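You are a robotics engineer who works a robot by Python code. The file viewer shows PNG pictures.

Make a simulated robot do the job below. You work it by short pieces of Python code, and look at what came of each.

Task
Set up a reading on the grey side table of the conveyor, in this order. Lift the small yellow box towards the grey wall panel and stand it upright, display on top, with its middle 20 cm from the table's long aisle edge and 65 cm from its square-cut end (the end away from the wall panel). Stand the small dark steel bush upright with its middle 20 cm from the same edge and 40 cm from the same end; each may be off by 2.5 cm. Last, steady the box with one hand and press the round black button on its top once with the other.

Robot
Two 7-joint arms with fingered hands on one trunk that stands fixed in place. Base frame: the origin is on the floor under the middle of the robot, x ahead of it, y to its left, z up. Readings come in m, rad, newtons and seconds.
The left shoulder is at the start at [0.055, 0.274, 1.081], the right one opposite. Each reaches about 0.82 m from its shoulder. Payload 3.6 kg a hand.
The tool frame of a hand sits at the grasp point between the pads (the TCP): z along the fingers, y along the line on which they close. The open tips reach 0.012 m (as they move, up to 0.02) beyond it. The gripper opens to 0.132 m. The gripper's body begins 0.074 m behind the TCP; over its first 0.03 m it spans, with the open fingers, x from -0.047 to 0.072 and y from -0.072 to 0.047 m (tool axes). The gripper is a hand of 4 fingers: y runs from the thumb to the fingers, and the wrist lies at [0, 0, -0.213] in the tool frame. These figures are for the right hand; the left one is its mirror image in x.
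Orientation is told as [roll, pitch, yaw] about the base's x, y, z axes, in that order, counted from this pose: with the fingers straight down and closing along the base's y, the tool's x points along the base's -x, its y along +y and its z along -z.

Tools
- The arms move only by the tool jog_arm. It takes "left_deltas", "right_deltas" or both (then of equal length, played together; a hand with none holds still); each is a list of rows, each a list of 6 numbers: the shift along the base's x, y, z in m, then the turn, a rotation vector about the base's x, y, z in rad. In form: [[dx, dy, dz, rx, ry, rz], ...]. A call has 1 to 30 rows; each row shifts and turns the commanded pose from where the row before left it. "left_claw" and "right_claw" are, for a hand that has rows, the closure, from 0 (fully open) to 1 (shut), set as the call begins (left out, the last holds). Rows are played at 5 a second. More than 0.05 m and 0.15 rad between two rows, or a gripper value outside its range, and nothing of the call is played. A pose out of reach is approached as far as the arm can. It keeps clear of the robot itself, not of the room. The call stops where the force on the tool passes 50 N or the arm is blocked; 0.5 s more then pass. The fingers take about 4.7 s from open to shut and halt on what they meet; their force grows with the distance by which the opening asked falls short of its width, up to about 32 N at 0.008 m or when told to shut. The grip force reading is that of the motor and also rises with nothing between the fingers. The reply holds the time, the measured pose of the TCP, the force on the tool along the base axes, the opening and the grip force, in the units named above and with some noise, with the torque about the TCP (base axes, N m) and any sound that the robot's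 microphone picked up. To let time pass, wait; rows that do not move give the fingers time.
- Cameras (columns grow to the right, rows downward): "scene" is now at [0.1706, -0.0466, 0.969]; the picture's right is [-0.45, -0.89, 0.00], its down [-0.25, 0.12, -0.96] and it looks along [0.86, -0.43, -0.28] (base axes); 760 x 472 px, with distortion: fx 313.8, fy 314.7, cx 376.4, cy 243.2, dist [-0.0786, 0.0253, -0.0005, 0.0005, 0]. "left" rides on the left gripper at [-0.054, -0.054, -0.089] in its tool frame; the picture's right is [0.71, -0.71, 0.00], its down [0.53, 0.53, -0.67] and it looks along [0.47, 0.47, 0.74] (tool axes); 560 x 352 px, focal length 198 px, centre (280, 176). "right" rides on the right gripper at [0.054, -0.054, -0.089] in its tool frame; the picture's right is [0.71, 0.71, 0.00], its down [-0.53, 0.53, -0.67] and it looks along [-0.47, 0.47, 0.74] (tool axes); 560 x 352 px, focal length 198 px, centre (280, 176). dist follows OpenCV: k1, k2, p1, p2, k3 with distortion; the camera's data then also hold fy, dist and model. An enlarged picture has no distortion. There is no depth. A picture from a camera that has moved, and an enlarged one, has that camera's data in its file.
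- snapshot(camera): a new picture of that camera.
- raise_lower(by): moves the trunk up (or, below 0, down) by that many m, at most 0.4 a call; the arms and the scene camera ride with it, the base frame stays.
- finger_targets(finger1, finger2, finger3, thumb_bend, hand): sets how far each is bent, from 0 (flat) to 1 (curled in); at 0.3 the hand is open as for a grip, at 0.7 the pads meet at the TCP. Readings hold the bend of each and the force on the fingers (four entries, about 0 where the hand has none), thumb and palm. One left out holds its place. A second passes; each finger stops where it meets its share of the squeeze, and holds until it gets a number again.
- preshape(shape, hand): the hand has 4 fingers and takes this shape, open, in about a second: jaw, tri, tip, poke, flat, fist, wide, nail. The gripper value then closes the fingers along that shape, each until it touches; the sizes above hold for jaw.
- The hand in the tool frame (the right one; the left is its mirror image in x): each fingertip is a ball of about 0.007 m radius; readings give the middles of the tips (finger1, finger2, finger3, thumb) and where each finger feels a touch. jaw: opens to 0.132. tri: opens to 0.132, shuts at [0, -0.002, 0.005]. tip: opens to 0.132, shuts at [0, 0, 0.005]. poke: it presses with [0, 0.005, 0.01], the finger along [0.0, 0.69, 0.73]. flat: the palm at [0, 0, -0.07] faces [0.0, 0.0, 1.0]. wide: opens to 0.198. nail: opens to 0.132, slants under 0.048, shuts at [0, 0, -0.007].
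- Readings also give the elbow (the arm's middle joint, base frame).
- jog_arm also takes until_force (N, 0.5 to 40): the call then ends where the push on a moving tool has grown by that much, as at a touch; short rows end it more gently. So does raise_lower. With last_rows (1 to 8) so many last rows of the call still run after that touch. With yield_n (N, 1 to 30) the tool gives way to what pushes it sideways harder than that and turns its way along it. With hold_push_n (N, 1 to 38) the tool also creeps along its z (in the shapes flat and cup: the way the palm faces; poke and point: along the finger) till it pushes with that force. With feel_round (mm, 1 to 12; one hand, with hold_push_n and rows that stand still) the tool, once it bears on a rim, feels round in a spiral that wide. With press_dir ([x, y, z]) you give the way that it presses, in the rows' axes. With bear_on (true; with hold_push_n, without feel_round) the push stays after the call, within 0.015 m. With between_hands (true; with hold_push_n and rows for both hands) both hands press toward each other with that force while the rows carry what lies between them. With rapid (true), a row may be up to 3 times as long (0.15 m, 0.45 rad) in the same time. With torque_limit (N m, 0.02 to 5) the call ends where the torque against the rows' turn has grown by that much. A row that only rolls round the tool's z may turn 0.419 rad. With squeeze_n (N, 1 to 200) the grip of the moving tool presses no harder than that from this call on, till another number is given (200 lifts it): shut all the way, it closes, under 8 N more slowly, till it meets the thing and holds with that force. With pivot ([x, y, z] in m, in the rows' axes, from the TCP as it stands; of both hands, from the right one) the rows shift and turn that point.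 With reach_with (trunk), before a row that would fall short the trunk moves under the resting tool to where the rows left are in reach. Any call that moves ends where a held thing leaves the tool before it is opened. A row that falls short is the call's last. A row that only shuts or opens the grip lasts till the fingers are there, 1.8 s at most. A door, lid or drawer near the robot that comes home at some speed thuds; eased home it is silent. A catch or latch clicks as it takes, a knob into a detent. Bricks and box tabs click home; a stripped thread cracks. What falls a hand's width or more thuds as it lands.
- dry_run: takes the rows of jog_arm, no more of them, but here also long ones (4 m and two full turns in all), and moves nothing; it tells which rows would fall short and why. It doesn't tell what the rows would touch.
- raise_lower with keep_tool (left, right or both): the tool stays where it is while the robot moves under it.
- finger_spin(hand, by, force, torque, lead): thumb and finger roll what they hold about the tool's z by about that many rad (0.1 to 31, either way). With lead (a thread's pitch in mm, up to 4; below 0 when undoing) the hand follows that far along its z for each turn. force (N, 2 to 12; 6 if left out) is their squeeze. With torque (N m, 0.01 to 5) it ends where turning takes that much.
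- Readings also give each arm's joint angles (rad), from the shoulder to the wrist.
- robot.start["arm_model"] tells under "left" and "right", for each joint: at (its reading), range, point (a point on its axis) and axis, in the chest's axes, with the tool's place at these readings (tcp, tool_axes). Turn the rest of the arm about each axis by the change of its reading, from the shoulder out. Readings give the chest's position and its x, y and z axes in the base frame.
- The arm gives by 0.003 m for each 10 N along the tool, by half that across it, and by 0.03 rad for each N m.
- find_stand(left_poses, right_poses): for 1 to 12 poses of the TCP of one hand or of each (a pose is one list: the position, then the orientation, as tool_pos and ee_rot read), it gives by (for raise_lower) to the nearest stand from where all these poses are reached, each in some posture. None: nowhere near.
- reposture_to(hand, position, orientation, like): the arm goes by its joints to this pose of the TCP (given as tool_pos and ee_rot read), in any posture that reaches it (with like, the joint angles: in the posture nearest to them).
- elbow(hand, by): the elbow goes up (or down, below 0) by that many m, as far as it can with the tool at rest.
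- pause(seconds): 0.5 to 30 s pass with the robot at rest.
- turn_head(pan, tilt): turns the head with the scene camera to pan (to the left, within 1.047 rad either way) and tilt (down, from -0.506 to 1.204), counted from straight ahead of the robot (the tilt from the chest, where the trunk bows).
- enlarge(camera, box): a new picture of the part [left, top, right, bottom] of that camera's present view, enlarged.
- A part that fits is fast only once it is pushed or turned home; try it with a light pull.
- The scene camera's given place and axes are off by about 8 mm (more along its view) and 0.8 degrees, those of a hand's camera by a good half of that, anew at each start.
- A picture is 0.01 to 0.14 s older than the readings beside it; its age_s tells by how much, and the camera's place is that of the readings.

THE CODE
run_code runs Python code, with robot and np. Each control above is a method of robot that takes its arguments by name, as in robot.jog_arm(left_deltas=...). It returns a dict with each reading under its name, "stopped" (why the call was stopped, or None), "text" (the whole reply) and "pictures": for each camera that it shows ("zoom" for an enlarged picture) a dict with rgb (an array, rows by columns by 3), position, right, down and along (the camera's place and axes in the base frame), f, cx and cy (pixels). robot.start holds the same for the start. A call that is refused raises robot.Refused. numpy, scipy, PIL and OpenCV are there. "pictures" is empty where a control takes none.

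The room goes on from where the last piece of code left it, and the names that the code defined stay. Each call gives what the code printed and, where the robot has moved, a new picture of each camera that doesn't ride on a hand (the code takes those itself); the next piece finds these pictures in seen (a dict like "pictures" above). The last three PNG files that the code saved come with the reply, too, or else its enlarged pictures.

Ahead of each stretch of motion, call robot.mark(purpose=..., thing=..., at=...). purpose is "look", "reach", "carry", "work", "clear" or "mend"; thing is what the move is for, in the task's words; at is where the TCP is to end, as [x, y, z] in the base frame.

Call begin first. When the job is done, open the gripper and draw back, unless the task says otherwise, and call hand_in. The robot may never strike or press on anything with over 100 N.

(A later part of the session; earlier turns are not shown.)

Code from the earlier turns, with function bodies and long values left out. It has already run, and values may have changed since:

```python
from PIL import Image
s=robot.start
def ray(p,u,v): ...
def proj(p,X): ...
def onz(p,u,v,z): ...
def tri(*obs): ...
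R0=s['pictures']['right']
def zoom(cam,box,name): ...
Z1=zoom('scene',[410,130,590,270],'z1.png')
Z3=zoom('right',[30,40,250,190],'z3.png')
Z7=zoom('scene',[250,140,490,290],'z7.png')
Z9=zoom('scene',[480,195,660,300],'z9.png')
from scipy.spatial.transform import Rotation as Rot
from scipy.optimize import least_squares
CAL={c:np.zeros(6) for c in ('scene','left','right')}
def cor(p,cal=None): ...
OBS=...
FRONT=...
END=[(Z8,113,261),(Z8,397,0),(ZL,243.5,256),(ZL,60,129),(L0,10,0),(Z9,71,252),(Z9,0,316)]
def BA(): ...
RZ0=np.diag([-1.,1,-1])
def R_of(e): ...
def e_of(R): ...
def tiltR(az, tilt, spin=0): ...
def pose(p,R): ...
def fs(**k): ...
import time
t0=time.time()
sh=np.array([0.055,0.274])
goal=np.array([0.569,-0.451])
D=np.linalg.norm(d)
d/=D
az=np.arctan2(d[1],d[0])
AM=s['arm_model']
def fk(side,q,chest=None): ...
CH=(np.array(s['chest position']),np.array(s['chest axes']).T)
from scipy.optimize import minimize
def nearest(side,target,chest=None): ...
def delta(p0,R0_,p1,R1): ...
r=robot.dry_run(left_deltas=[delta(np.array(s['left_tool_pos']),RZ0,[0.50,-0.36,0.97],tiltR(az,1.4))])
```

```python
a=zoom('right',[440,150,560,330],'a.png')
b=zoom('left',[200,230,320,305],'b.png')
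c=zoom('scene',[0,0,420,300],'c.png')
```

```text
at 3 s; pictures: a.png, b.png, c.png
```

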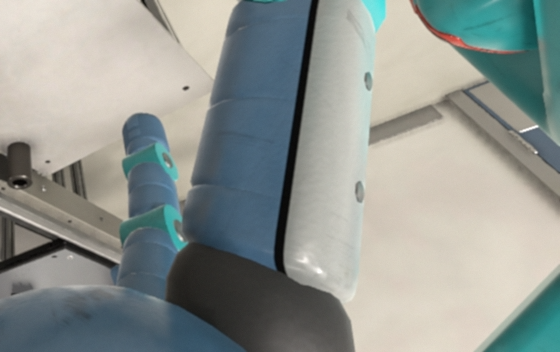

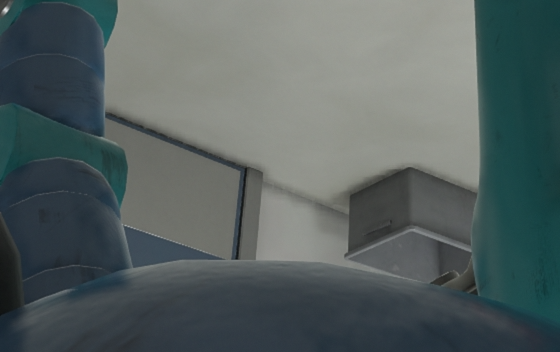

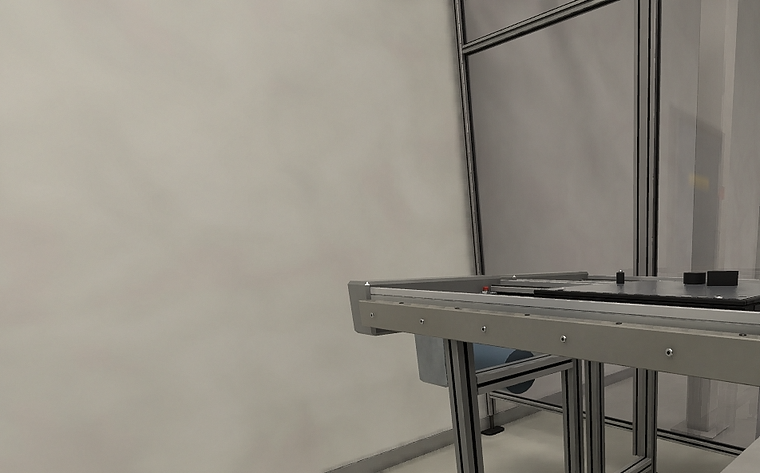

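```python
t0=time.time()
def reach_any(x,y,z):
    out=[]
    for az_ in (-1.0,-1.25,-1.5):
        for t in (1.0,1.3,1.6):
            a=fs(left_poses=[pose([x,y,z],tiltR(az_,t))])
            if 'None' not in a: return (az_,t,a)
    return None
for z in (0.85,0.95):
  for x in (0.44,0.48,0.52,0.56,0.60):
    last=None
    for y in np.arange(-0.26,-0.46,-0.02):
        a=reach_any(x,y,z)
        if a is None: break
        last=(round(y,3),a)
    print(z,x,last,'dist to goal',None if last is None else round(np.hypot(x-goal[0],last[0]-goal[1]),3),round(time.time()-t0,1))
```

```text
0.85 0.44 (np.float64(-0.34), (-1.25, 1.3, 'by: -0.1')) dist to goal 0.17 2.5
0.85 0.48 (np.float64(-0.34), (-1.25, 1.6, 'by: -0.2')) dist to goal 0.142 5.1
0.85 0.52 (np.float64(-0.32), (-1.25, 1.3, 'by: -0.2')) dist to goal 0.14 7.4
0.85 0.56 (np.float64(-0.32), (-1.25, 1.3, 'by: -0.3')) dist to goal 0.131 9.5
0.85 0.6 (np.float64(-0.3), (-1.0, 1.3, 'by: -0.3')) dist to goal 0.154 11.1
0.95 0.44 (np.float64(-0.34), (-1.25, 1.3, 'by: -0.2')) dist to goal 0.17 13.6
0.95 0.48 (np.float64(-0.34), (-1.25, 1.6, 'by: -0.1')) dist to goal 0.142 16.0
0.95 0.52 (np.float64(-0.32), (-1.25, 1.6, 'by: -0.1')) dist to goal 0.14 18.8
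0.95 0.56 (np.float64(-0.3), (-1.0, 1.6, 'by: -0.1')) dist to goal 0.151 21.9
0.95 0.6 (np.float64(-0.32), (-1.0, 1.6, 'by: -0.3')) dist to goal 0.135 25.4
at 3 s; pictures: scene
```

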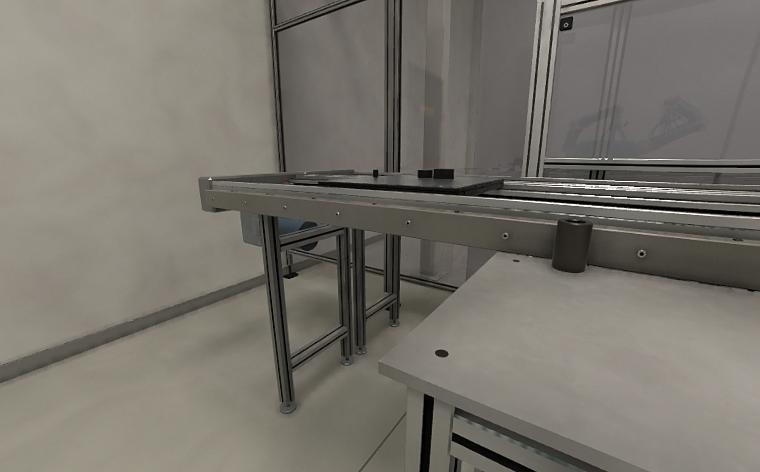

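```python
t0=time.time()
def bis(f,lo,hi,n=7):
    a=f(lo)
    if 'None' in a: return None,a
    for i in range(n):
        m=(lo+hi)/2;b=f(m)
        if 'None' in b: hi=m
        else: lo=m;a=b
    return round(lo,4),a
for z in (0.6,0.7,0.75,0.8,0.85,0.9,0.95,1.0,1.08,1.2,1.3,1.4):
    print(z,bis(lambda x:fs(left_poses=[pose([x,0.274,z],tiltR(0,1.57))]),0.75,1.15,8),round(time.time()-t0,1))
r=robot.find_stand(left_poses=[pose([0.56,-0.32,0.85],tiltR(-1.25,1.3))]);print(r)
```

```text
0.6 (0.8953, 'by: -0.3') 1.0
0.7 (0.9156, 'by: -0.3') 2.0
0.75 (0.9187, 'by: -0.3') 3.0
0.8 (0.9187, 'by: -0.3') 4.0
0.85 (0.9125, 'by: -0.3') 5.1
0.9 (0.9031, 'by: -0.3') 6.1
0.95 (0.8891, 'by: -0.3') 7.2
1.0 (0.8719, 'by: -0.2') 8.2
1.08 (0.85, 'by: -0.1') 9.2
1.2 (0.8281, 'by: 0.1') 10.3
1.3 (0.8234, 'by: 0.2') 11.4
1.4 (0.8219, 'by: 0.3') 12.4
{'stopped': None, 'text': 'by: -0.3', 'by': -0.3, 'pictures': {}}
at 3 s; pictures: scene
```

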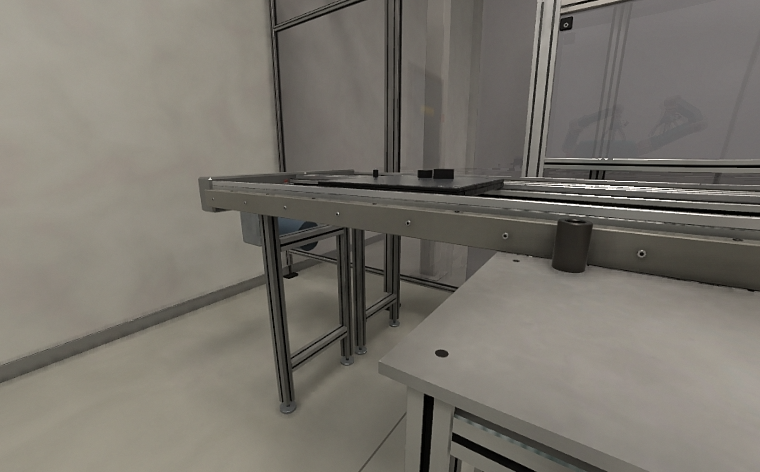

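```python
pl=np.array(s['left_tool_pos']);pr=np.array(s['right_tool_pos'])
def dr(side,way,start=None):
    p,R=start if start is not None else ((pl if side=='left' else pr),RZ0)
    rows=[]
    for p1,R1 in way:
        rows.append(delta(np.array(p),R,p1,R1));p,R=p1,R1
    try: return robot.dry_run(**{side+'_deltas':rows})
    except robot.Refused as e: return {'text':'REF '+str(e)}
for x in (0.82,0.84,0.85,0.86,0.87,0.9):
    r=dr('left',[([0.7,0.274,1.08],tiltR(0,1.57)),([x,0.274,1.08],tiltR(0,1.57))]); print(x,r['text'].split('\n')[0])
print(r)
for z in (1.0,1.1,1.2,1.3):
  for y in (-0.30,-0.33,-0.36):
    r=dr('left',[([0.5,-0.2,z],tiltR(-1.2,1.57)),([0.5,y,z],tiltR(-1.2,1.57))]); print(z,y,r['text'].split('\n')[0])
```

```text
0.82 left hand would fall short: row 1, 2 (row 1: joint 5 at its end (1 is at the shoulder); short by 0.034 m and 0.122 rad; another posture of the arm reaches the last pose; with reach_with the robot looks for a place from which the rows are in reach)
0.84 left hand would fall short: row 1, 2 (row 1: joint 5 at its end (1 is at the shoulder); short by 0.034 m and 0.122 rad; another posture of the arm reaches the last pose; with reach_with the robot looks for a place from which the rows are in reach)
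0.85 left hand would fall short: row 1, 2 (row 1: joint 5 at its end (1 is at the shoulder); short by 0.034 m and 0.122 rad; another posture of the arm reaches the last pose; with reach_with the robot looks for a place from which the rows are in reach)
0.86 left hand would fall short: row 1, 2 (row 1: joint 5 at its end (1 is at the shoulder); short by 0.034 m and 0.122 rad; another posture of the arm reaches the last pose; with reach_with the robot looks for a place from which the rows are in reach)
0.87 left hand would fall short: row 1, 2 (row 1: joint 5 at its end (1 is at the shoulder); short by 0.034 m and 0.122 rad; another posture of the arm reaches the last pose; with reach_with the robot looks for a place from which the rows are in reach)
0.9 left hand would fall short: row 1, 2 (row 1: joint 5 at its end (1 is at the shoulder); short by 0.034 m and 0.122 rad; no clear posture reaches the last pose from here; with reach_with the robot looks for a place from which the rows are in reach)
{'stopped': None, 'text': 'left hand would fall short: row 1, 2 (row 1: joint 5 at its end (1 is at the shoulder); short by 0.034 m and 0.122 rad; no clear posture reaches the last pose from here; with reach_with the robot looks for a place from which the rows are in reach)\nleft fingertips at the last pose, as now bent (base frame): [[0.904, 0.274, 1.155], [0.904, 0.347, 1.082], [0.904, 0.274, 1.009], [0.904, 0.201, 1.082]]', 'left hand would fall short': 'row 1, 2 (row 1: joint 5 at its end (1 is at the shoulder); short by 0.034 m and 0.122 rad; no clear posture reaches the last pose from here; with reach_with the robot looks for a place from which the rows are in reach)', 'left fingertips at the last pose, as now bent (base frame)': [[0.904, 0.274, 1.155], [0.904, 0.347, 1.082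], [0.904, 0.274, 1.009], [0.904, 0.201, 1.082]], 'pictures': {}}
1.0 -0.3 every row is in reach
1.0 -0.33 left hand would fall short: row 2 (row 2: the arm would meet the robot's body; short by 0.011 m and 0.0 rad; another posture of the arm reaches the last pose; with reach_with the robot looks for a place from which the rows are in reach)
1.0 -0.36 left hand would fall short: row 2 (row 2: the arm would meet the robot's body; short by 0.042 m and 0.0 rad; no clear posture reaches the last pose from here; with reach_with the robot looks for a place from which the rows are in reach)
1.1 -0.3 every row is in reach
1.1 -0.33 every row is in reach
1.1 -0.36 left hand would fall short: row 2 (row 2: the arm would meet the robot's body; short by 0.034 m and 0.0 rad; no clear posture reaches the last pose from here; with reach_with the robot looks for a place from which the rows are in reach)
1.2 -0.3 every row is in reach
1.2 -0.33 left hand would fall short: row 2 (row 2: the arm would meet the robot's body; short by 0.013 m and 0.0 rad; no clear posture reaches the last pose from here; with reach_with the robot looks for a place from which the rows are in reach)
1.2 -0.36 left hand would fall short: row 2 (row 2: the arm would meet the robot's body; short by 0.044 m and 0.0 rad; no clear posture reaches the last pose from here; with reach_with the robot looks for a place from which the rows are in reach)
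1.3 -0.3 left hand would fall short: row 2 (row 2: the arm would meet the robot's body; short by 0.016 m and 0.0 rad; the last pose is in reach with the trunk moved by 0.05 m; with reach_with the robot looks for a place from which the rows are in reach)
1.3 -0.33 left hand would fall short: row 2 (row 2: the arm would meet the robot's body; short by 0.043 m and 0.0 rad; no clear posture reaches the last pose from here; with reach_with the robot looks for a place from which the rows are in reach)
1.3 -0.36 left hand would fall short: row 2 (row 2: the arm would meet the robot's body; short by 0.074 m and 0.0 rad; no clear posture reaches the last pose from here; with reach_with the robot looks for a place from which the rows are in reach)
at 3 s; pictures: scene
```

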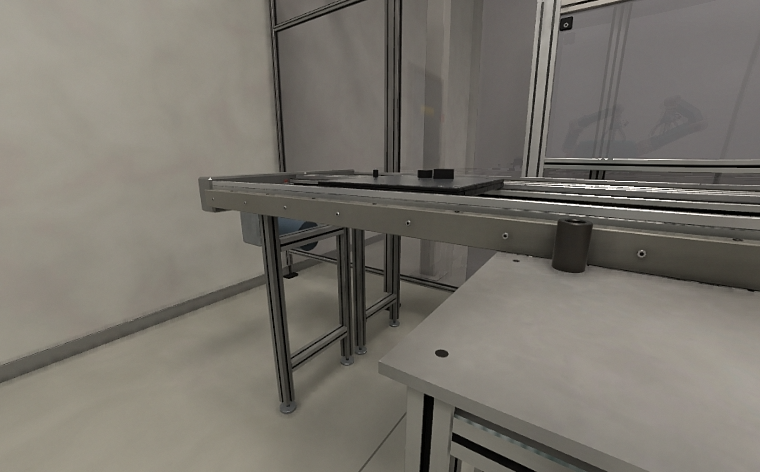

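```python
import re
t0=time.time()
def okdr(side,p,R):
    t=dr(side,[(p,R)])['text'].split('\n')[0]
    if 'every row' in t: return 'direct'
    if 'another posture' in t: return 'posture'
    m=re.search(r'trunk moved by (\S+) m',t)
    if m: return 'by '+m.group(1)
    return 'None'
print(okdr('left',[0.53,-0.34,0.93],tiltR(-1.15,1.6)),time.time()-t0)
for phi in (1.7,2.0):
    u=np.array([np.cos(phi),np.sin(phi)])
    for az_ in (-1.1,-1.25):
        for z,t in ((0.93,1.65),):
            print(phi,az_,z,bis(lambda k:okdr('left',list(goal-u*k)+[z],tiltR(az_,t)),-0.14,-0.06,4),round(time.time()-t0,1))
```

```text
None 0.7087645530700684
1.7 -1.1 0.93 (-0.135, 'by -0.1') 4.1
1.7 -1.25 0.93 (-0.13, 'by -0.15') 7.9
2.0 -1.1 0.93 (-0.135, 'by -0.1') 10.9
2.0 -1.25 0.93 (-0.13, 'by -0.15') 14.5
at 3 s; pictures: scene
```

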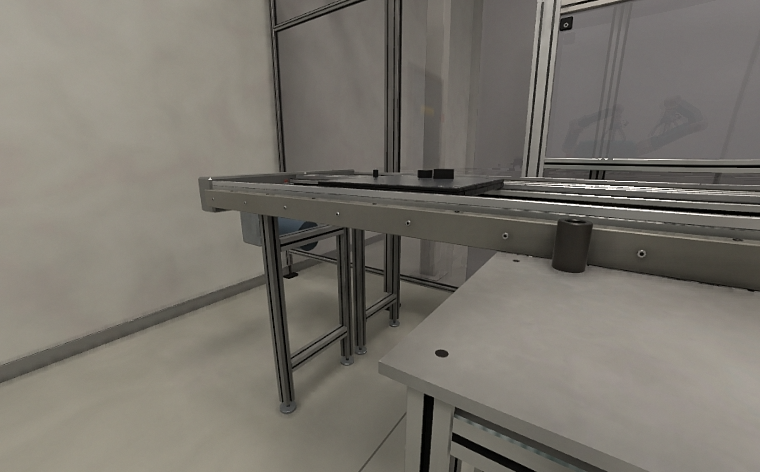

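```python
t0=time.time()
shL=np.array([0.055,0.273,1.081])
def wr_ok(eps,rho,dy):
    w=shL+np.array([rho*np.cos(eps),-dy,rho*np.sin(eps)])
    R=tiltR(-0.3,1.57+eps*0.5)
    a=okdr('left',w+0.213*R[:,2],R)
    return 'None' if a.startswith('by') else a
for eps in (-0.3,0,0.3,0.5,0.7,0.9,1.1):
    for rho in (0.36,):
        dy,a=bis(lambda d:wr_ok(eps,rho,d),0.36,0.488,5)
        if dy is None: print(eps,None);continue
        D=np.hypot(rho,dy);al=np.arccos(min(1,(0.313**2+D*D-0.289**2)/(2*.313*D)))
        print(eps,rho,dy,a,'upper arm inward',round(np.arctan2(dy,rho)-al,3),round(time.time()-t0))
```

```text
-0.3 0.36 0.396 posture upper arm inward 0.377 2
0 0.36 0.392 posture upper arm inward 0.362 6
0.3 0.36 0.392 posture upper arm inward 0.362 9
0.5 0.36 0.396 direct upper arm inward 0.377 11
0.7 0.36 0.416 direct upper arm inward 0.457 14
0.9 0.36 0.432 direct upper arm inward 0.526 17
1.1 0.36 0.44 direct upper arm inward 0.564 22
at 3 s; pictures: scene
```

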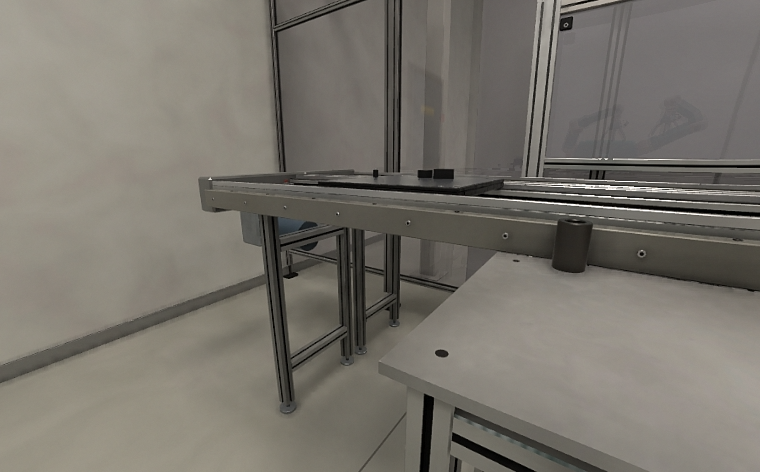

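```python
def onplane(p,u,v,n,c):
    o,d=ray(p,u,v);n=np.array(n,float);return o+d*(c-o@n)/(d@n)
LT={'position':np.array([-.054,-.054,-.089]),'right':np.array([.7071,-.7071,0]),'down':np.array([.5261,.5261,-.6681]),'along':np.array([.4724,.4724,.744]),'f':198.4,'cx':280,'cy':176}
for n,u,v in [('cap3',295,110),('cap2',272,220),('prox base',235,585)]:
    print(n,onplane(LT,u/2,v/2,[0,1,0],-0.008))
print('tip',onplane(LT,295/2,55/2,[0,1,0],0), proj(LT,[-.073,0,.005])*2, proj(LT,[0,.073,.005])*2)
for n,u,v in [('tip',427,412),('j3',421,462),('j2',420,527)]:
    print(n,onplane(LT,u/2,v/2,[1,0,0],0))
c1,c7,c3,c9=cor(Z1),cor(Z7),cor(Z3),cor(Z9)
print('box side y=-0.449')
for p,pts in ((c1,[(205,76),(182,77),(165,99),(154,315),(168,343),(187,347),(412,83),(388,418),(204,104)]),(c7,[(90,71),(72,72),(58,94),(78,305),(92,325),(110,330),(262,76),(275,375)])):
    for u,v in pts: print((u,v),onplane(p,u,v,[0,1,0],-0.449))
print('end x=0.521')
for p,pts in ((c1,[(432,82),(540,77),(496,397)]),(c7,[(275,77),(369,73),(373,346)])):
    for u,v in pts: print((u,v),onplane(p,u,v,[1,0,0],0.521))
print('top from right cam')
for u,v in [(131,82),(82,248),(78,264),(90,282),(145,305),(142,108),(97,248),(176,171),(150,187),(127,247)]: print((u,v),onz(c3,u,v,0.962))
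print('conveyor')
for u,v in [(200,268),(200,130),(200,117),(200,91),(200,57),(200,48),(200,22)]: print((u,v),onplane(c9,u,v,[1,0,0],0.763),onplane(c9,u,v,[1,0,0],0.78))
print('bush',[onz(c9,u,v,0.874) for u,v in [(317,129),(467,141)]])
a=zoom('right',[130,170,340,300],'a.png');a['cam']='right'
b=zoom('left',[170,180,400,320],'b.png')
```

```text
cap3 [-0.0776 -0.008  -0.0041]
cap2 [-0.0662 -0.008  -0.0342]
prox base [-0.0472 -0.008  -0.0771]
tip [-0.0926  0.      0.033 ] [323.1301 148.3095] [428.2315 434.7669]
tip [0.     0.0813 0.0212]
j3 [ 0.      0.0722 -0.0076]
j2 [ 0.      0.0592 -0.0357]
box side y=-0.449
(205, 76) [ 0.6692 -0.449   0.9633]
(182, 77) [ 0.6898 -0.449   0.9628]
(165, 99) [ 0.7048 -0.449   0.9502]
(154, 315) [ 0.7047 -0.449   0.8178]
(168, 343) [ 0.689 -0.449  0.803]
(187, 347) [ 0.6704 -0.449   0.8046]
(412, 83) [ 0.5263 -0.449   0.9596]
(388, 418) [ 0.5175 -0.449   0.8044]
(204, 104) [ 0.6685 -0.449   0.948 ]
(90, 71) [ 0.6699 -0.449   0.9634]
(72, 72) [ 0.6884 -0.449   0.9629]
(58, 94) [ 0.7054 -0.449   0.9497]
(78, 305) [ 0.7041 -0.449   0.8161]
(92, 325) [ 0.6903 -0.449   0.8049]
(110, 330) [ 0.671  -0.449   0.8047]
(262, 76) [ 0.524 -0.449  0.961]
(275, 375) [ 0.5226 -0.449   0.8041]
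end x=0.521
(432, 82) [ 0.521  -0.4553  0.96  ]
(540, 77) [ 0.521  -0.5284  0.9621]
(496, 397) [ 0.521  -0.5317  0.8024]
(275, 77) [ 0.521  -0.4551  0.9605]
(369, 73) [ 0.521  -0.5283  0.9621]
(373, 346) [ 0.521  -0.5294  0.8026]
top from right cam
(131, 82) [ 0.5169 -0.527   0.962 ]
(82, 248) [ 0.6711 -0.527   0.962 ]
(78, 264) [ 0.6902 -0.5266  0.962 ]
(90, 282) [ 0.7044 -0.5174  0.962 ]
(145, 305) [ 0.7019 -0.4827  0.962 ]
(142, 108) [ 0.5289 -0.5194  0.962 ]
(97, 248) [ 0.6636 -0.5195  0.962 ]
(176, 171) [ 0.5585 -0.4953  0.962 ]
(150, 187) [ 0.5827 -0.5042  0.962 ]
(127, 247) [ 0.6476 -0.5046  0.962 ]
conveyor
(200, 268) [0.763  0.1449 0.8031] [0.78   0.1471 0.7984]
(200, 130) [0.763  0.1518 0.8645] [0.78   0.1542 0.8616]
(200, 117) [0.763  0.1525 0.8701] [0.78   0.1549 0.8674]
(200, 91) [0.763  0.1537 0.8814] [0.78   0.1562 0.8789]
(200, 57) [0.763  0.1554 0.8959] [0.78   0.1578 0.8939]
(200, 48) [0.763  0.1558 0.8997] [0.78   0.1583 0.8978]
(200, 22) [0.763  0.157  0.9107] [0.78   0.1596 0.9091]
bush [array([0.7355, 0.1065, 0.874 ]), array([0.7388, 0.0579, 0.874 ])]
at 3 s; pictures: a.png, b.png
```

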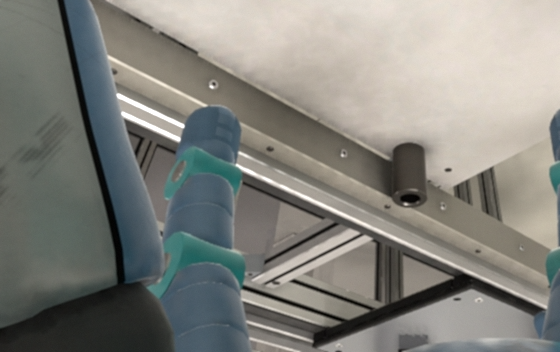

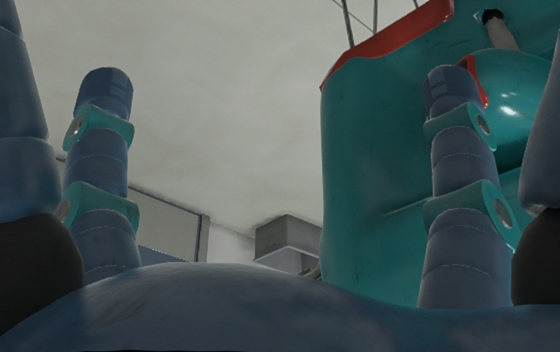

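```python
t0=time.time()
def only(a,by): return a if a==by else 'None'
print('by0',bis(lambda x:only(fs(left_poses=[pose([x,0.274,1.081],tiltR(0,1.57))]),'by: 0.0'),0.75,0.95,8))
for z in (0.5,0.55,0.775): print(z,bis(lambda x:fs(left_poses=[pose([x,0.274,z],tiltR(0,1.57))]),0.75,0.95,8))
def wfs(shp,eps,rho,dy):
    w=shp+np.array([rho*np.cos(eps),-dy,rho*np.sin(eps)])
    R=tiltR(-1.0,1.57)
    return fs(left_poses=[pose(w+0.213*R[:,2],R),pose([0.91,0.274,0.78],tiltR(0,1.57))])
sh3=np.array([0.137,0.273,0.776])
for eps in (0.3,0.4,0.5,0.6,0.7):
    rho=0.33
    dy,a=bis(lambda d:wfs(sh3,eps,rho,d),0.36,0.488,6)
    if dy is None: print(eps,None);continue
    D=np.hypot(rho,dy);al=np.arccos(min(1,(0.313**2+D*D-0.289**2)/(2*.313*D)))
    print(eps,rho,dy,a,'D',round(D,3),'upper arm inward',round(np.arctan2(dy,rho)-al,3),round(time.time()-t0))
```

```text
by0 (0.7547, 'by: 0.0')
0.5 (0.8547, 'by: -0.3')
0.55 (0.8781, 'by: -0.3')
0.775 (0.9203, 'by: -0.3')
0.3 0.33 0.39 by: -0.3 D 0.511 upper arm inward 0.336 5
0.4 0.33 0.386 by: -0.3 D 0.508 upper arm inward 0.321 5
0.5 None
0.6 None
0.7 0.33 0.368 by: -0.3 D 0.494 upper arm inward 0.259 6
at 3 s; pictures: scene
```

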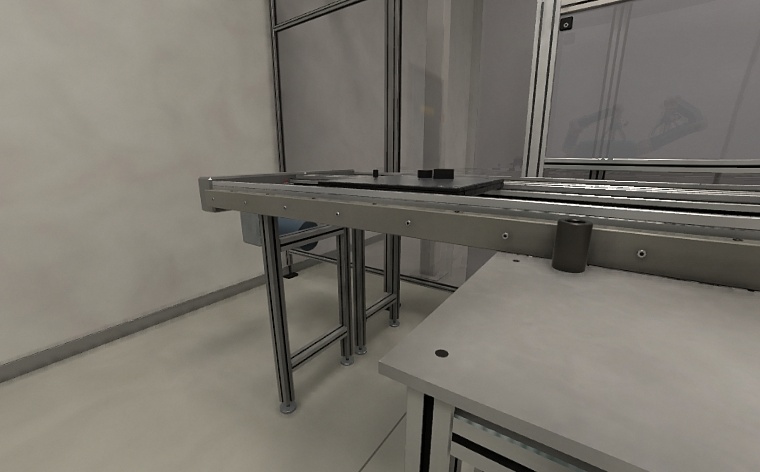

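```python
from scipy.interpolate import PchipInterpolator
from scipy.spatial.transform import Slerp
ST=dict(s)
def upd(r):
    global CH
    for k,v in r.items():
        if k not in('pictures',): ST[k]=v
    CH=(np.array(ST['chest position']),np.array(ST['chest axes']).T)
    return r
def cur(side): return np.array(ST[side+'_tool_pos']),R_of(ST[side+'_ee_rot'])
def show(r,sides=('left','right')):
    print('stopped:',r['stopped'])
    for l in r['text'].split('\n'):
        if any(l.startswith(o+'_') for o in('left','right') if o not in sides): continue
        print('  ',l)
def rows_for(side,way,v=0.03,w=0.10,n=None,start=None):
    p0,R0_=start if start is not None else cur(side)
    Ps=[np.array(p0)]+[np.array(p,float) for p,_ in way];Rs=Rot.from_matrix([R0_]+[R for _,R in way])
    L=[0]
    for i in range(len(way)): L.append(L[-1]+max(np.linalg.norm(Ps[i+1]-Ps[i])/v,(Rs[i+1]*Rs[i].inv()).magnitude()/w,1e-3))
    if n is None: n=int(min(30,max(3,np.ceil(L[-1]*1.2))))
    t=(np.arange(n)+.5)/n; sp=np.minimum(1,np.minimum(t,1-t)/0.2+0.15); u=np.r_[0,np.cumsum(sp)]/sp.sum()*L[-1]; u=np.clip(u,0,L[-1])
    P_=PchipInterpolator(L,np.array(Ps))(u);Q=Slerp(L,Rs)(u)
    return [[float(x) for x in np.r_[P_[i+1]-P_[i],(Q[i+1]*Q[i].inv()).as_rotvec()]] for i in range(n)]
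def yawR(y): return R_of([0,0,y])
y0=-np.pi/4; TURN=1.93
way=[([0.55,-0.49,1.01],yawR(y0)),([0.595,-0.49,0.948],yawR(y0)),([0.585,-0.485,1.0],yawR(y0)),([0.57,-0.45,1.01],yawR(y0+TURN)),([0.57,-0.45,0.948],yawR(y0+TURN))]
print(dr('right',way)['text'])
rows=rows_for('right',way[:1]);print(len(rows),robot.dry_run(right_deltas=rows)['text'])
```

```text
every row is in reach
right fingertips at the last pose, as now bent (base frame): [[0.539, -0.516, 0.945], [0.504, -0.421, 0.945], [0.599, -0.385, 0.945], [0.636, -0.481, 0.945]]
13 every row is in reach
right fingertips at the last pose, as now bent (base frame): [[0.498, -0.439, 1.007], [0.6, -0.439, 1.007], [0.6, -0.541, 1.007], [0.497, -0.541, 1.007]]
at 3 s; pictures: scene
```

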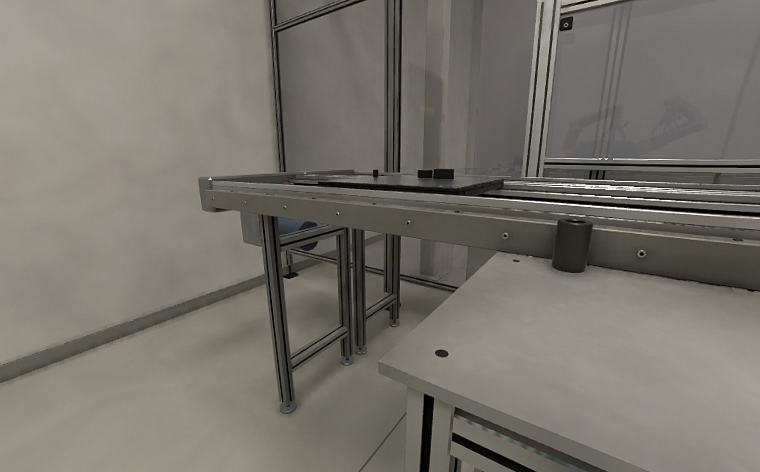

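```python
robot.mark(purpose='reach',thing='small yellow box',at=[0.595,-0.49,0.948])
upd(robot.turn_head(pan=-0.55,tilt=0.2))
upd(robot.preshape(shape='wide',hand='right'))
r=upd(robot.jog_arm(right_deltas=rows_for('right',[([0.565,-0.49,1.0],yawR(y0))])))
show(r,('right',))
def snap(c,name=None,k=2):
    p=robot.snapshot(camera=c)['pictures'][c];p['cam']=c
    if name: Image.fromarray(p['rgb']).resize((p['rgb'].shape[1]*k,p['rgb'].shape[0]*k),Image.LANCZOS).save(name)
    return p
R1=snap('right','r1.png')
ST1=dict(ST)
Z11=zoom('scene',[330,60,630,310],'z11.png');Z11['cam']='scene'
```

```text
stopped: None
   time: 9.5
   right_tool_pos: [0.5657, -0.4934, 1.0027]
   right_ee_rot: [-0.005, -0.002, -0.785]
   right_wrist_force: [-0.1, 0.8, 0.7]
   right_wrist_torque: [-0.02, 0.0, -0.03]
   right_opening: 0.1962
   right_gripper_force: 0.1
   right_shape: wide
   right_bend: [0.0, 0.0, 0.0, 0.06]
   right_finger forces: [0.0, 0.0, 0.0, 0.0, 0.0, 0.0]
   right_fingertips: [[0.1045, 0.0, -0.0169], [0.0003, 0.1041, -0.0167], [-0.1037, 0.0006, -0.0166], [-0.0003, -0.1033, -0.0162]]
   right_joint angles: [1.772, 1.187, -1.539, 0.859, 1.845, -1.721, -0.749]
   right_elbow: [0.2801, -0.4735, 1.1699]
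   right joints allow a turn about the tool's z of: [3.84, -2.269]
   trunk travel left (down, up): [-0.33, 0.346]
   chest position: [0.0167, -0.0004, 1.0527]
   chest axes: [[0.9971, 0.0, -0.0757], [0.0, 1.0, 0.0], [0.0757, 0.0, 0.9971]]
   head pan, tilt: [-0.548, 0.202]
at 10 s; pictures: scene, r1.png, z11.png
```

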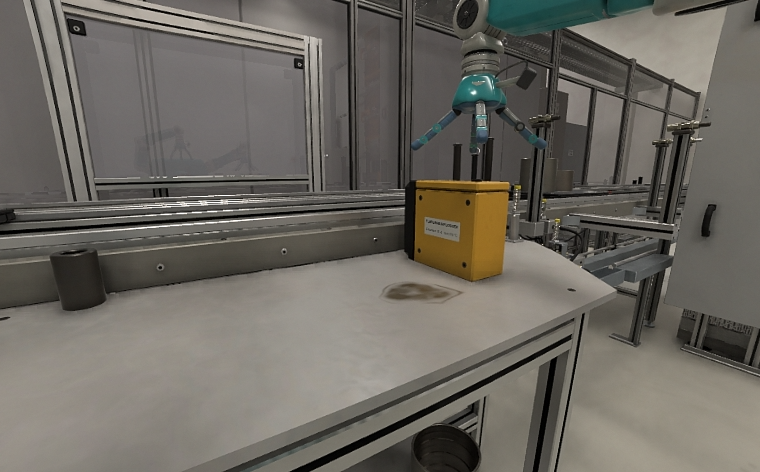

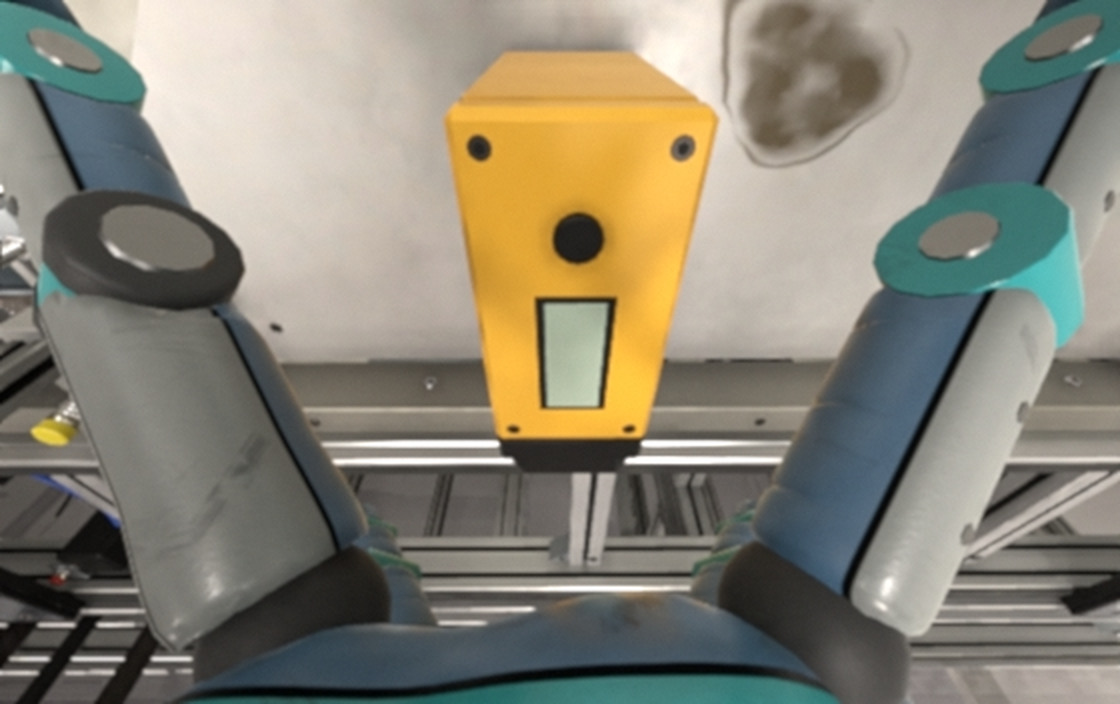

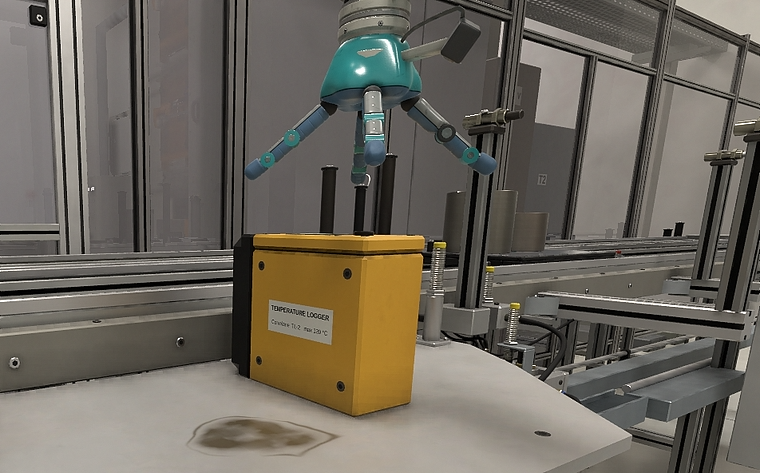

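```python
Z12=zoom('right',[190,10,400,250],'z12.png');Z12['cam']='right'
Z13=zoom('scene',[400,100,560,200],'z13.png');Z13['cam']='scene'
S3=seen['scene'];S3['cam']='scene'
def tips(side,st=None):
    st=st or ST
    return np.array(st[side+'_tool_pos'])+np.array(st[side+'_fingertips'])@R_of(st[side+'_ee_rot']).T
for t in tips('right'): print(t,proj(cor(Z13),t))
print(Z12['rgb'].shape)
```

```text
[ 0.4918 -0.4195  1.0194] [374.4518 199.8036]
[ 0.6391 -0.4195  1.0189] [ 70.9919 238.9795]
[ 0.6395 -0.5662  1.0195] [334.1137 252.1303]
[ 0.4929 -0.5666  1.0194] [655.8194 224.0339]
(352, 560, 3)
at 10 s; pictures: z12.png, z13.png
```

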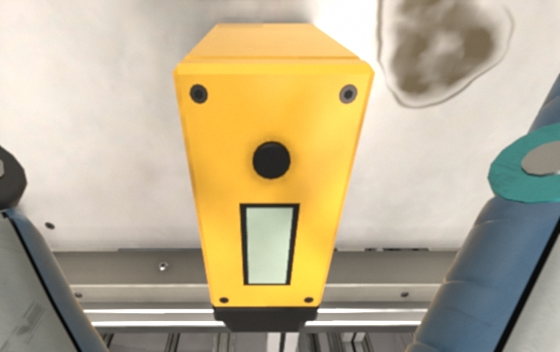

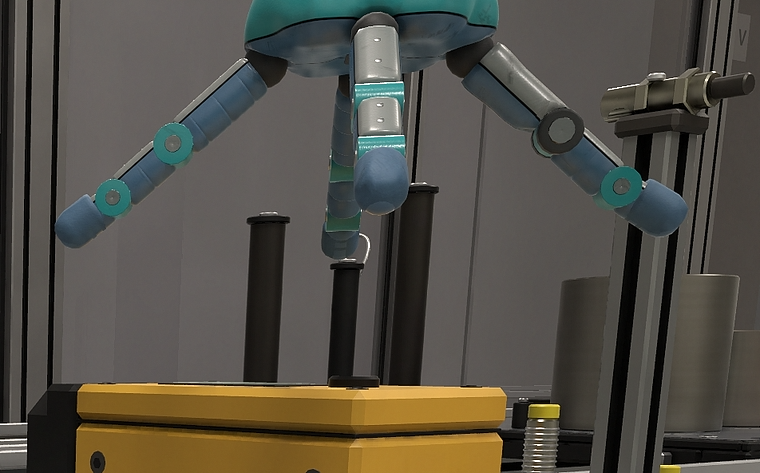

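```python
KNOWN=[(Z13,u,v,t) for (u,v),t in zip([(380,188),(76,228),(340,241),(663,213)],tips('right'))]
FRONT=[f for f in FRONT if not (f[0] is Z7 and f[1]==420) and not (f[0] is R0 and f[1]==322)]+[(Z11,631,436),(Z11,548,472)]
OBS['button']+= [(Z12,271.5,161),(Z13,353,377)]
OBS['ts1']=[(Z12,198.5,93),(Z3,142,108),(Z13,468,385.5),(Z1,513,74)]
OBS['ts3']=[(Z12,224,300),(Z3,97,248)]
OBS['t_stain']+=[(Z11,340,436)]
OBS['t_FR']+=[(Z11,543,434)]
OBS['bs1']+=[(Z11,261.5,265.5),(Z13,97.5,462)];OBS['bs2']+=[(Z11,347,273.5)];OBS['bs3']+=[(Z11,258.5,360)];OBS['bs4']+=[(Z11,340.5,386.5)]
OBS['pin']+=[(Z13,544,405),(R1,25.5,217)]
def BA():
    names=list(OBS)
    X0=[tri(*OBS[n])[0] for n in names]
    x0=np.r_[np.zeros(18),[0.37,0.19,0.80,0.0],np.concatenate(X0)]
    def res(x,verbose=False):
        cal={c:x[6*i:6*i+6] for i,c in enumerate(('scene','left','right'))}
        cache={}
        def C(p):
            if id(p) not in cache: cache[id(p)]=cor(p,cal)
            return cache[id(p)]
        cx,cy,z,a=x[18:22]; r=[]
        r+=list(cal['scene']/np.array([.005,.005,.010,.008,.008,.008]))
        for c in('left','right'): r+=list(cal[c]/np.array([.003,.003,.005,.005,.005,.005]))
        for i,n in enumerate(names):
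            X=x[22+3*i:25+3*i]
            if n.startswith('t_'): r.append((X[2]-z)/0.0005)
            for p,u,v in OBS[n]:
                sg=max(0.7,0.0015*p['f'])*(1.5 if p['cam']!='scene' else 1)
                e=(proj(C(p),X)-[u,v])/sg; r+=list(e)
                if verbose and np.abs(e).max()>2: print('  big',n,p['cam'],e)
        for p,u,v,X in KNOWN:
            e=(proj(C(p),X)-[u,v])/(0.001*p['f']/np.linalg.norm(X-p['position'])); r+=list(e)
            if verbose: print('  known',e)
        ex=np.array([np.cos(a),np.sin(a)]);ey=np.array([-np.sin(a),np.cos(a)])
        for L,nv in ((FRONT,ex),(END,ey)):
            for p,u,v in L:
                e=(onz(C(p),u,v,z)[:2]-[cx,cy])@nv/0.002; r.append(e)
                if verbose and abs(e)>1.5: print('  big edge',p['cam'],u,v,e)
        return np.array(r)
    o=least_squares(res,x0,loss='soft_l1',x_scale=0.01); x=o.x; res(x,True)
    sd=np.sqrt(np.diag(np.linalg.inv(o.jac.T@o.jac)))
    for i,c in enumerate(('scene','left','right')): CAL[c]=x[6*i:6*i+6]; print(c,CAL[c])
    print('cost',o.cost,'table',x[18:22],sd[18:22])
    P={n:x[22+3*i:25+3*i] for i,n in enumerate(names)}
    for i,n in enumerate(names): print(n,P[n],sd[22+3*i:25+3*i])
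    return x[18:22],P
TAB,P=BA()
ztop=P['ts1'][2]
c=cor(Z12)
for u,v in [(198.5,93),(348,94),(224,300),(309,300),(178,72),(370,72),(213,306),(320,306),(215,320),(317,320),(231,331),(300,331)]: print((u,v),onz(c,u,v,ztop))
print(onz(c,231,331,ztop-0.013),onz(c,218,23,TAB[2]),onz(c,318,24,TAB[2]))
```

```text
known [ 0.2764 -0.339 ]
  known [-0.0255  0.0955]
  known [-0.1981  0.6143]
  known [-0.0324 -0.1446]
  big edge left 10 0 3.1495895428730822
scene [-0.0001  0.004   0.0234 -0.0097 -0.0059  0.0011]
left [-0.0002  0.0019  0.0015 -0.0077 -0.0011  0.0062]
right [0.002  0.0001 0.0064 0.0013 0.0036 0.0013]
cost 13.51845364616647 table [0.3678 0.1997 0.799  0.002 ] [0.0018 0.0013 0.001  0.0026]
t_FL [0.4088 0.1595 0.7989] [0.0016 0.001  0.0011]
t_BL [0.7183 0.16   0.799 ] [0.003 0.001 0.001]
t_stain [ 0.4933 -0.4023  0.799 ] [0.0012 0.0012 0.0009]
t_FR [ 0.4096 -0.5493  0.799 ] [0.0016 0.0031 0.0011]
bushtop [0.7235 0.083  0.8738] [0.0031 0.0007 0.0009]
cs1 [0.759  0.1906 0.83  ] [0.0039 0.0014 0.0011]
cs2 [ 0.7601 -0.0098  0.8298] [0.003  0.0007 0.0011]
bs1 [ 0.65   -0.4422  0.9274] [0.0095 0.0076 0.001 ]
bs2 [ 0.5366 -0.4464  0.9268] [0.0066 0.007  0.0009]
bs3 [ 0.656  -0.4468  0.8241] [0.0105 0.0083 0.0031]
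bs4 [ 0.5348 -0.4445  0.8249] [0.0012 0.0012 0.0008]
button [ 0.5552 -0.485   0.9626] [0.001  0.001  0.0006]
pin [ 0.6884 -0.7915  0.9443] [0.0029 0.0042 0.0012]
ts1 [ 0.5277 -0.5152  0.9596] [0.0009 0.001  0.0007]
ts3 [ 0.6603 -0.5145  0.9609] [0.006  0.0019 0.0043]
(198.5, 93) [ 0.5275 -0.5153  0.9596]
(348, 94) [ 0.5276 -0.4549  0.9596]
(224, 300) [ 0.6625 -0.5148  0.9596]
(309, 300) [ 0.6623 -0.4543  0.9596]
(178, 72) [ 0.5201 -0.5222  0.9596]
(370, 72) [ 0.5198 -0.448   0.9596]
(213, 306) [ 0.6696 -0.5233  0.9596]
(320, 306) [ 0.6693 -0.4454  0.9596]
(215, 320) [ 0.6874 -0.5235  0.9596]
(317, 320) [ 0.6871 -0.4451  0.9596]
(231, 331) [ 0.7028 -0.5121  0.9596]
(300, 331) [ 0.7025 -0.4566  0.9596]
[ 0.7239 -0.5142  0.9466] [ 0.5176 -0.523   0.799 ] [ 0.5178 -0.4436  0.799 ]
at 10 s; pictures: none, as the robot has not moved
```

```python
r=upd(robot.jog_arm(right_deltas=rows_for('right',[([0.599,-0.485,0.945],yawR(y0+0.004))],v=0.015),right_claw=0.2))
show(r,('right',))
p,R=cur('right')
if r['stopped'] is None and abs(p[1]+0.485)<0.003:
    d=delta(p,R,[0.599,-0.485,0.945],yawR(y0+0.004))
    r=upd(robot.jog_arm(right_deltas=[d,[0]*6,[0]*6,[0]*6],right_claw=1.0))
    show(r,('right',))
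R2=snap('right','r2.png')
Z14=zoom('scene',[390,120,550,220],'z14.png');Z14['cam']='scene'
```

```text
stopped: None
   time: 11.2
   right_tool_pos: [0.5988, -0.4814, 0.9453]
   right_ee_rot: [0.002, 0.004, -0.783]
   right_wrist_force: [0.9, -0.8, 0.4]
   right_wrist_torque: [-0.02, -0.01, 0.0]
   right_opening: 0.179
   right_gripper_force: 11.1
   right_shape: wide
   right_bend: [0.11, 0.11, 0.11, 0.1]
   right_finger forces: [0.1, 0.1, 0.1, 0.0, 0.1, 0.0]
   right_fingertips: [[0.0902, 0.0007, -0.004], [0.0003, 0.0901, -0.0037], [-0.0897, -0.0002, -0.0038], [-0.0004, -0.0869, -0.0026]]
   right_joint angles: [1.667, 1.037, -1.517, 0.67, 1.831, -1.639, -0.813]
   right_elbow: [0.3136, -0.4472, 1.1339]
   right joints allow a turn about the tool's z of: [3.84, -2.094]
   trunk travel left (down, up): [-0.33, 0.346]
   chest position: [0.0168, -0.0004, 1.0527]
   chest axes: [[0.9971, 0.0, -0.0758], [0.0, 1.0, 0.0], [0.0758, 0.0, 0.9971]]
   head pan, tilt: [-0.548, 0.202]
at 12 s; pictures: scene, r2.png, z14.png
```

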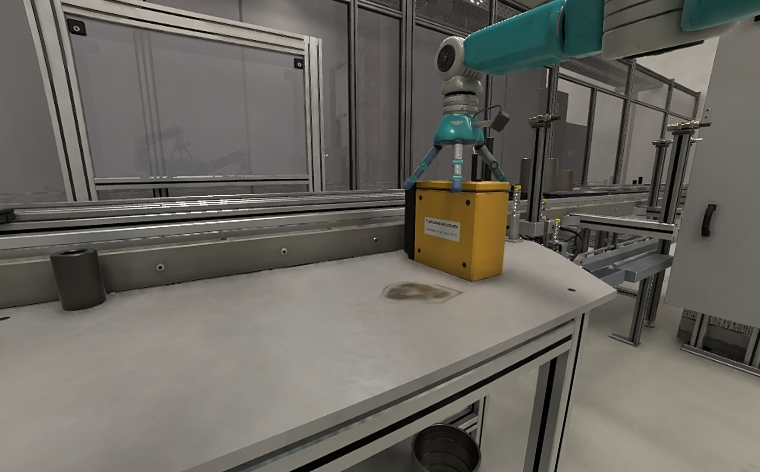

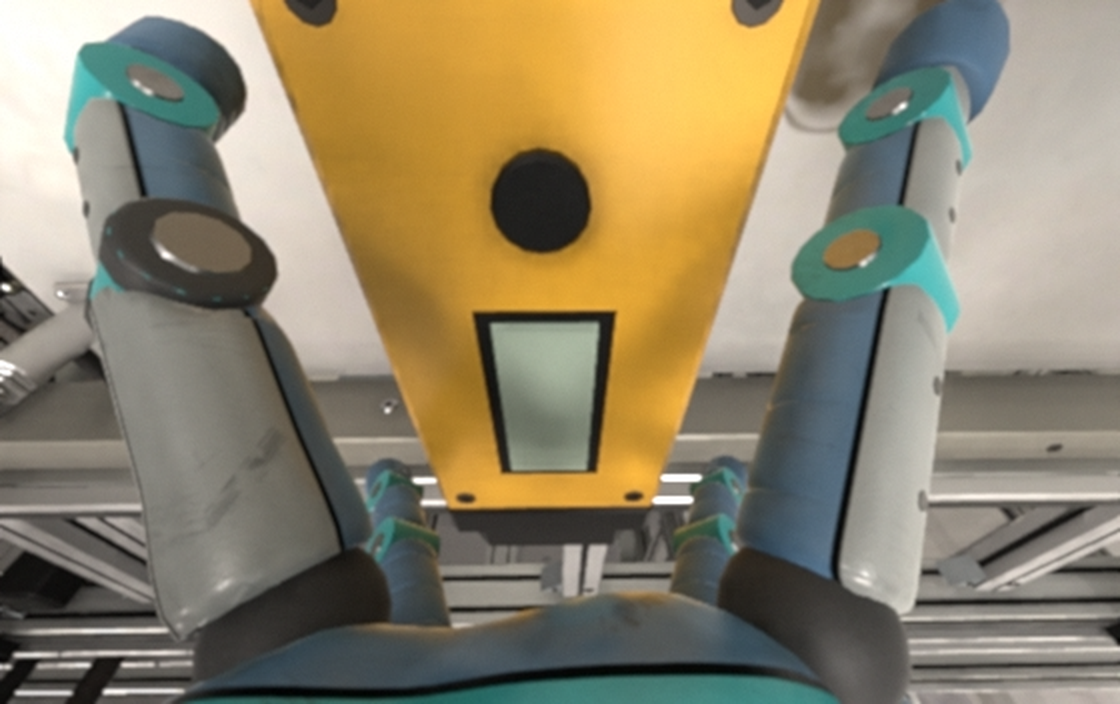

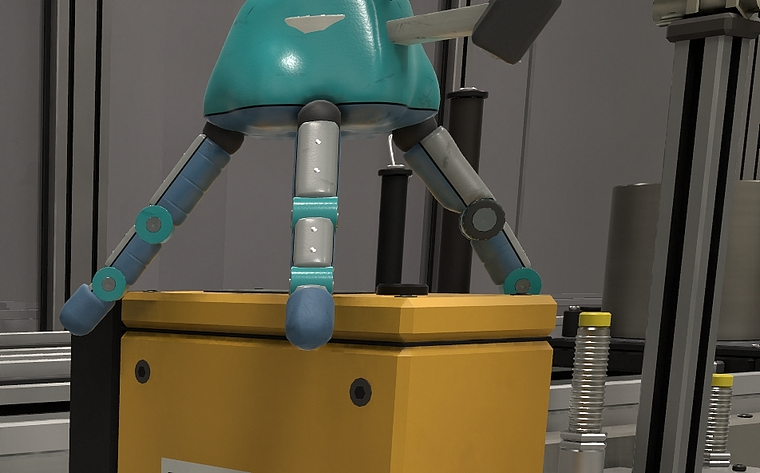

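```python
r=upd(robot.jog_arm(right_deltas=[[0,-0.0035,0.003,0,0,0],[0]*6,[0]*6,[0]*6,[0]*6],right_claw=1.0))
show(r,('right',))
R2=snap('right','r2.png')
Z14=zoom('scene',[390,120,550,220],'z14.png');Z14['cam']='scene'
```

```text
stopped: None
   time: 13.7
   right_tool_pos: [0.598, -0.487, 0.9501]
   right_ee_rot: [0.003, 0.003, -0.782]
   right_wrist_force: [-1.3, -0.3, 0.0]
   right_mean force: [-0.04, -0.04, 0.21]
   right_wrist_torque: [0.04, -0.02, -0.03]
   right_opening: 0.1239
   right_gripper_force: 0.1
   right_shape: wide
   right_bend: [0.34, 0.34, 0.34, 0.31]
   right_finger forces: [0.3, 0.1, 0.1, 0.1, 0.1, 0.0]
   right_fingertips: [[0.0664, 0.0003, 0.005], [-0.0004, 0.066, 0.0047], [-0.0644, 0.0002, 0.0048], [0.0002, -0.0712, 0.0045]]
   right_joint angles: [1.672, 1.035, -1.517, 0.653, 1.829, -1.649, -0.827]
   right_elbow: [0.3097, -0.45, 1.1311]
   right joints allow a turn about the tool's z of: [3.84, -2.094]
   trunk travel left (down, up): [-0.33, 0.346]
   chest position: [0.0167, -0.0004, 1.0527]
   chest axes: [[0.9971, 0.0001, -0.0757], [-0.0001, 1.0, 0.0001], [0.0757, -0.0001, 0.9971]]
   head pan, tilt: [-0.548, 0.202]
at 14 s; pictures: scene, r2.png, z14.png
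```

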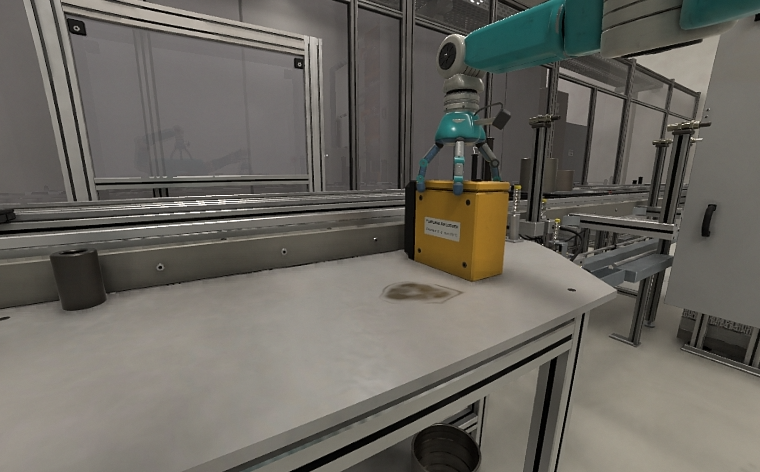

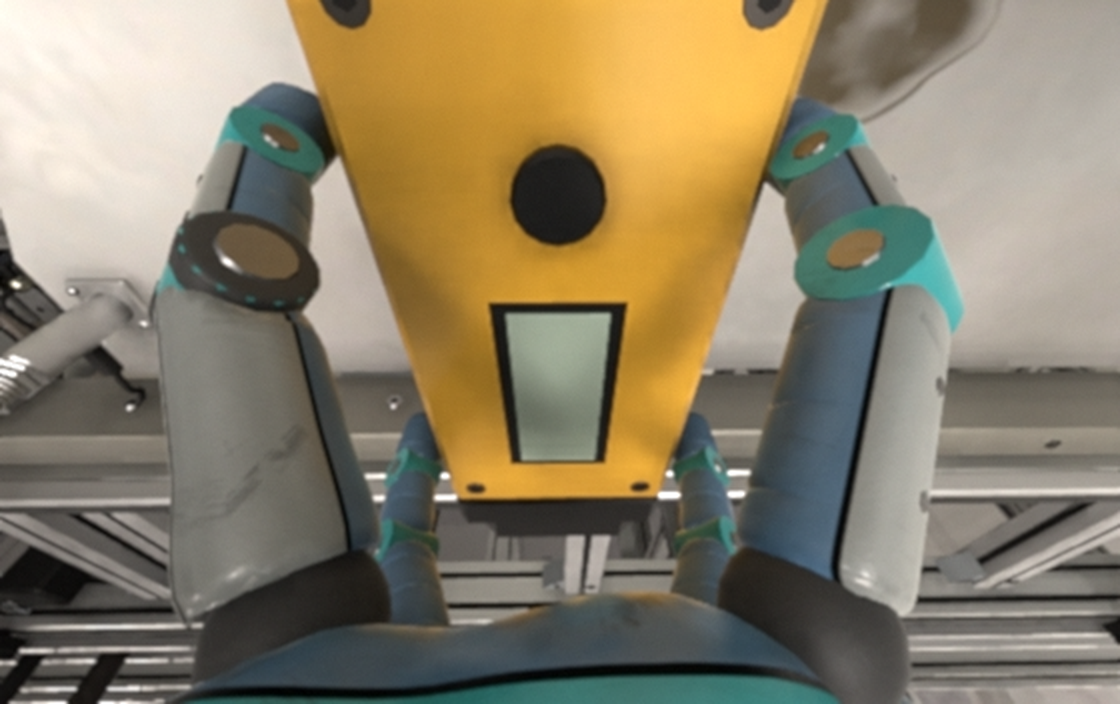

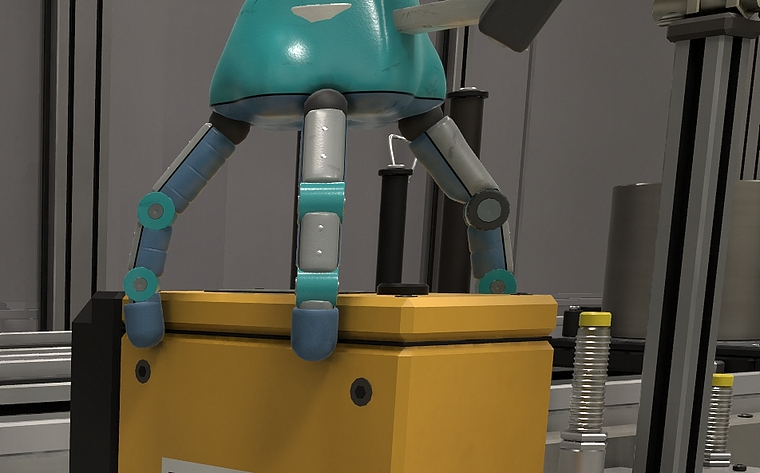

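```python
r=upd(robot.pause(seconds=0.5));show(r,('right',))
```

```text
stopped: None
   time: 14.7
   right_tool_pos: [0.5979, -0.4867, 0.9504]
   right_ee_rot: [0.004, 0.003, -0.784]
   right_wrist_force: [-0.3, 0.8, 0.6]
   right_mean force: [-0.46, 1.08, 0.22]
   right_wrist_torque: [0.04, 0.04, 0.0]
   right_opening: 0.1122
   right_gripper_force: 31.8
   right_shape: wide
   right_bend: [0.37, 0.37, 0.37, 0.36]
   right_finger forces: [28.7, 30.4, 29.3, 0.0, 28.3, 0.1]
   right_fingertips: [[0.0616, 0.0005, 0.0056], [0.0008, 0.0615, 0.0054], [-0.0611, -0.0004, 0.0063], [0.0003, -0.0615, 0.0056]]
   right_touch: [[0.0582, -0.0019, 0.0055], [-0.002, 0.0589, 0.0051], [-0.0592, 0.0023, 0.0065], [0.0015, -0.0586, 0.004]]
   right_joint angles: [1.674, 1.035, -1.515, 0.651, 1.829, -1.649, -0.827]
   right_elbow: [0.3097, -0.45, 1.1311]
   trunk travel left (down, up): [-0.33, 0.346]
   chest position: [0.0167, -0.0003, 1.0527]
   chest axes: [[0.9971, 0.0001, -0.0757], [-0.0001, 1.0, -0.0001], [0.0757, 0.0001, 0.9971]]
   head pan, tilt: [-0.548, 0.202]
at 15 s; pictures: scene
```

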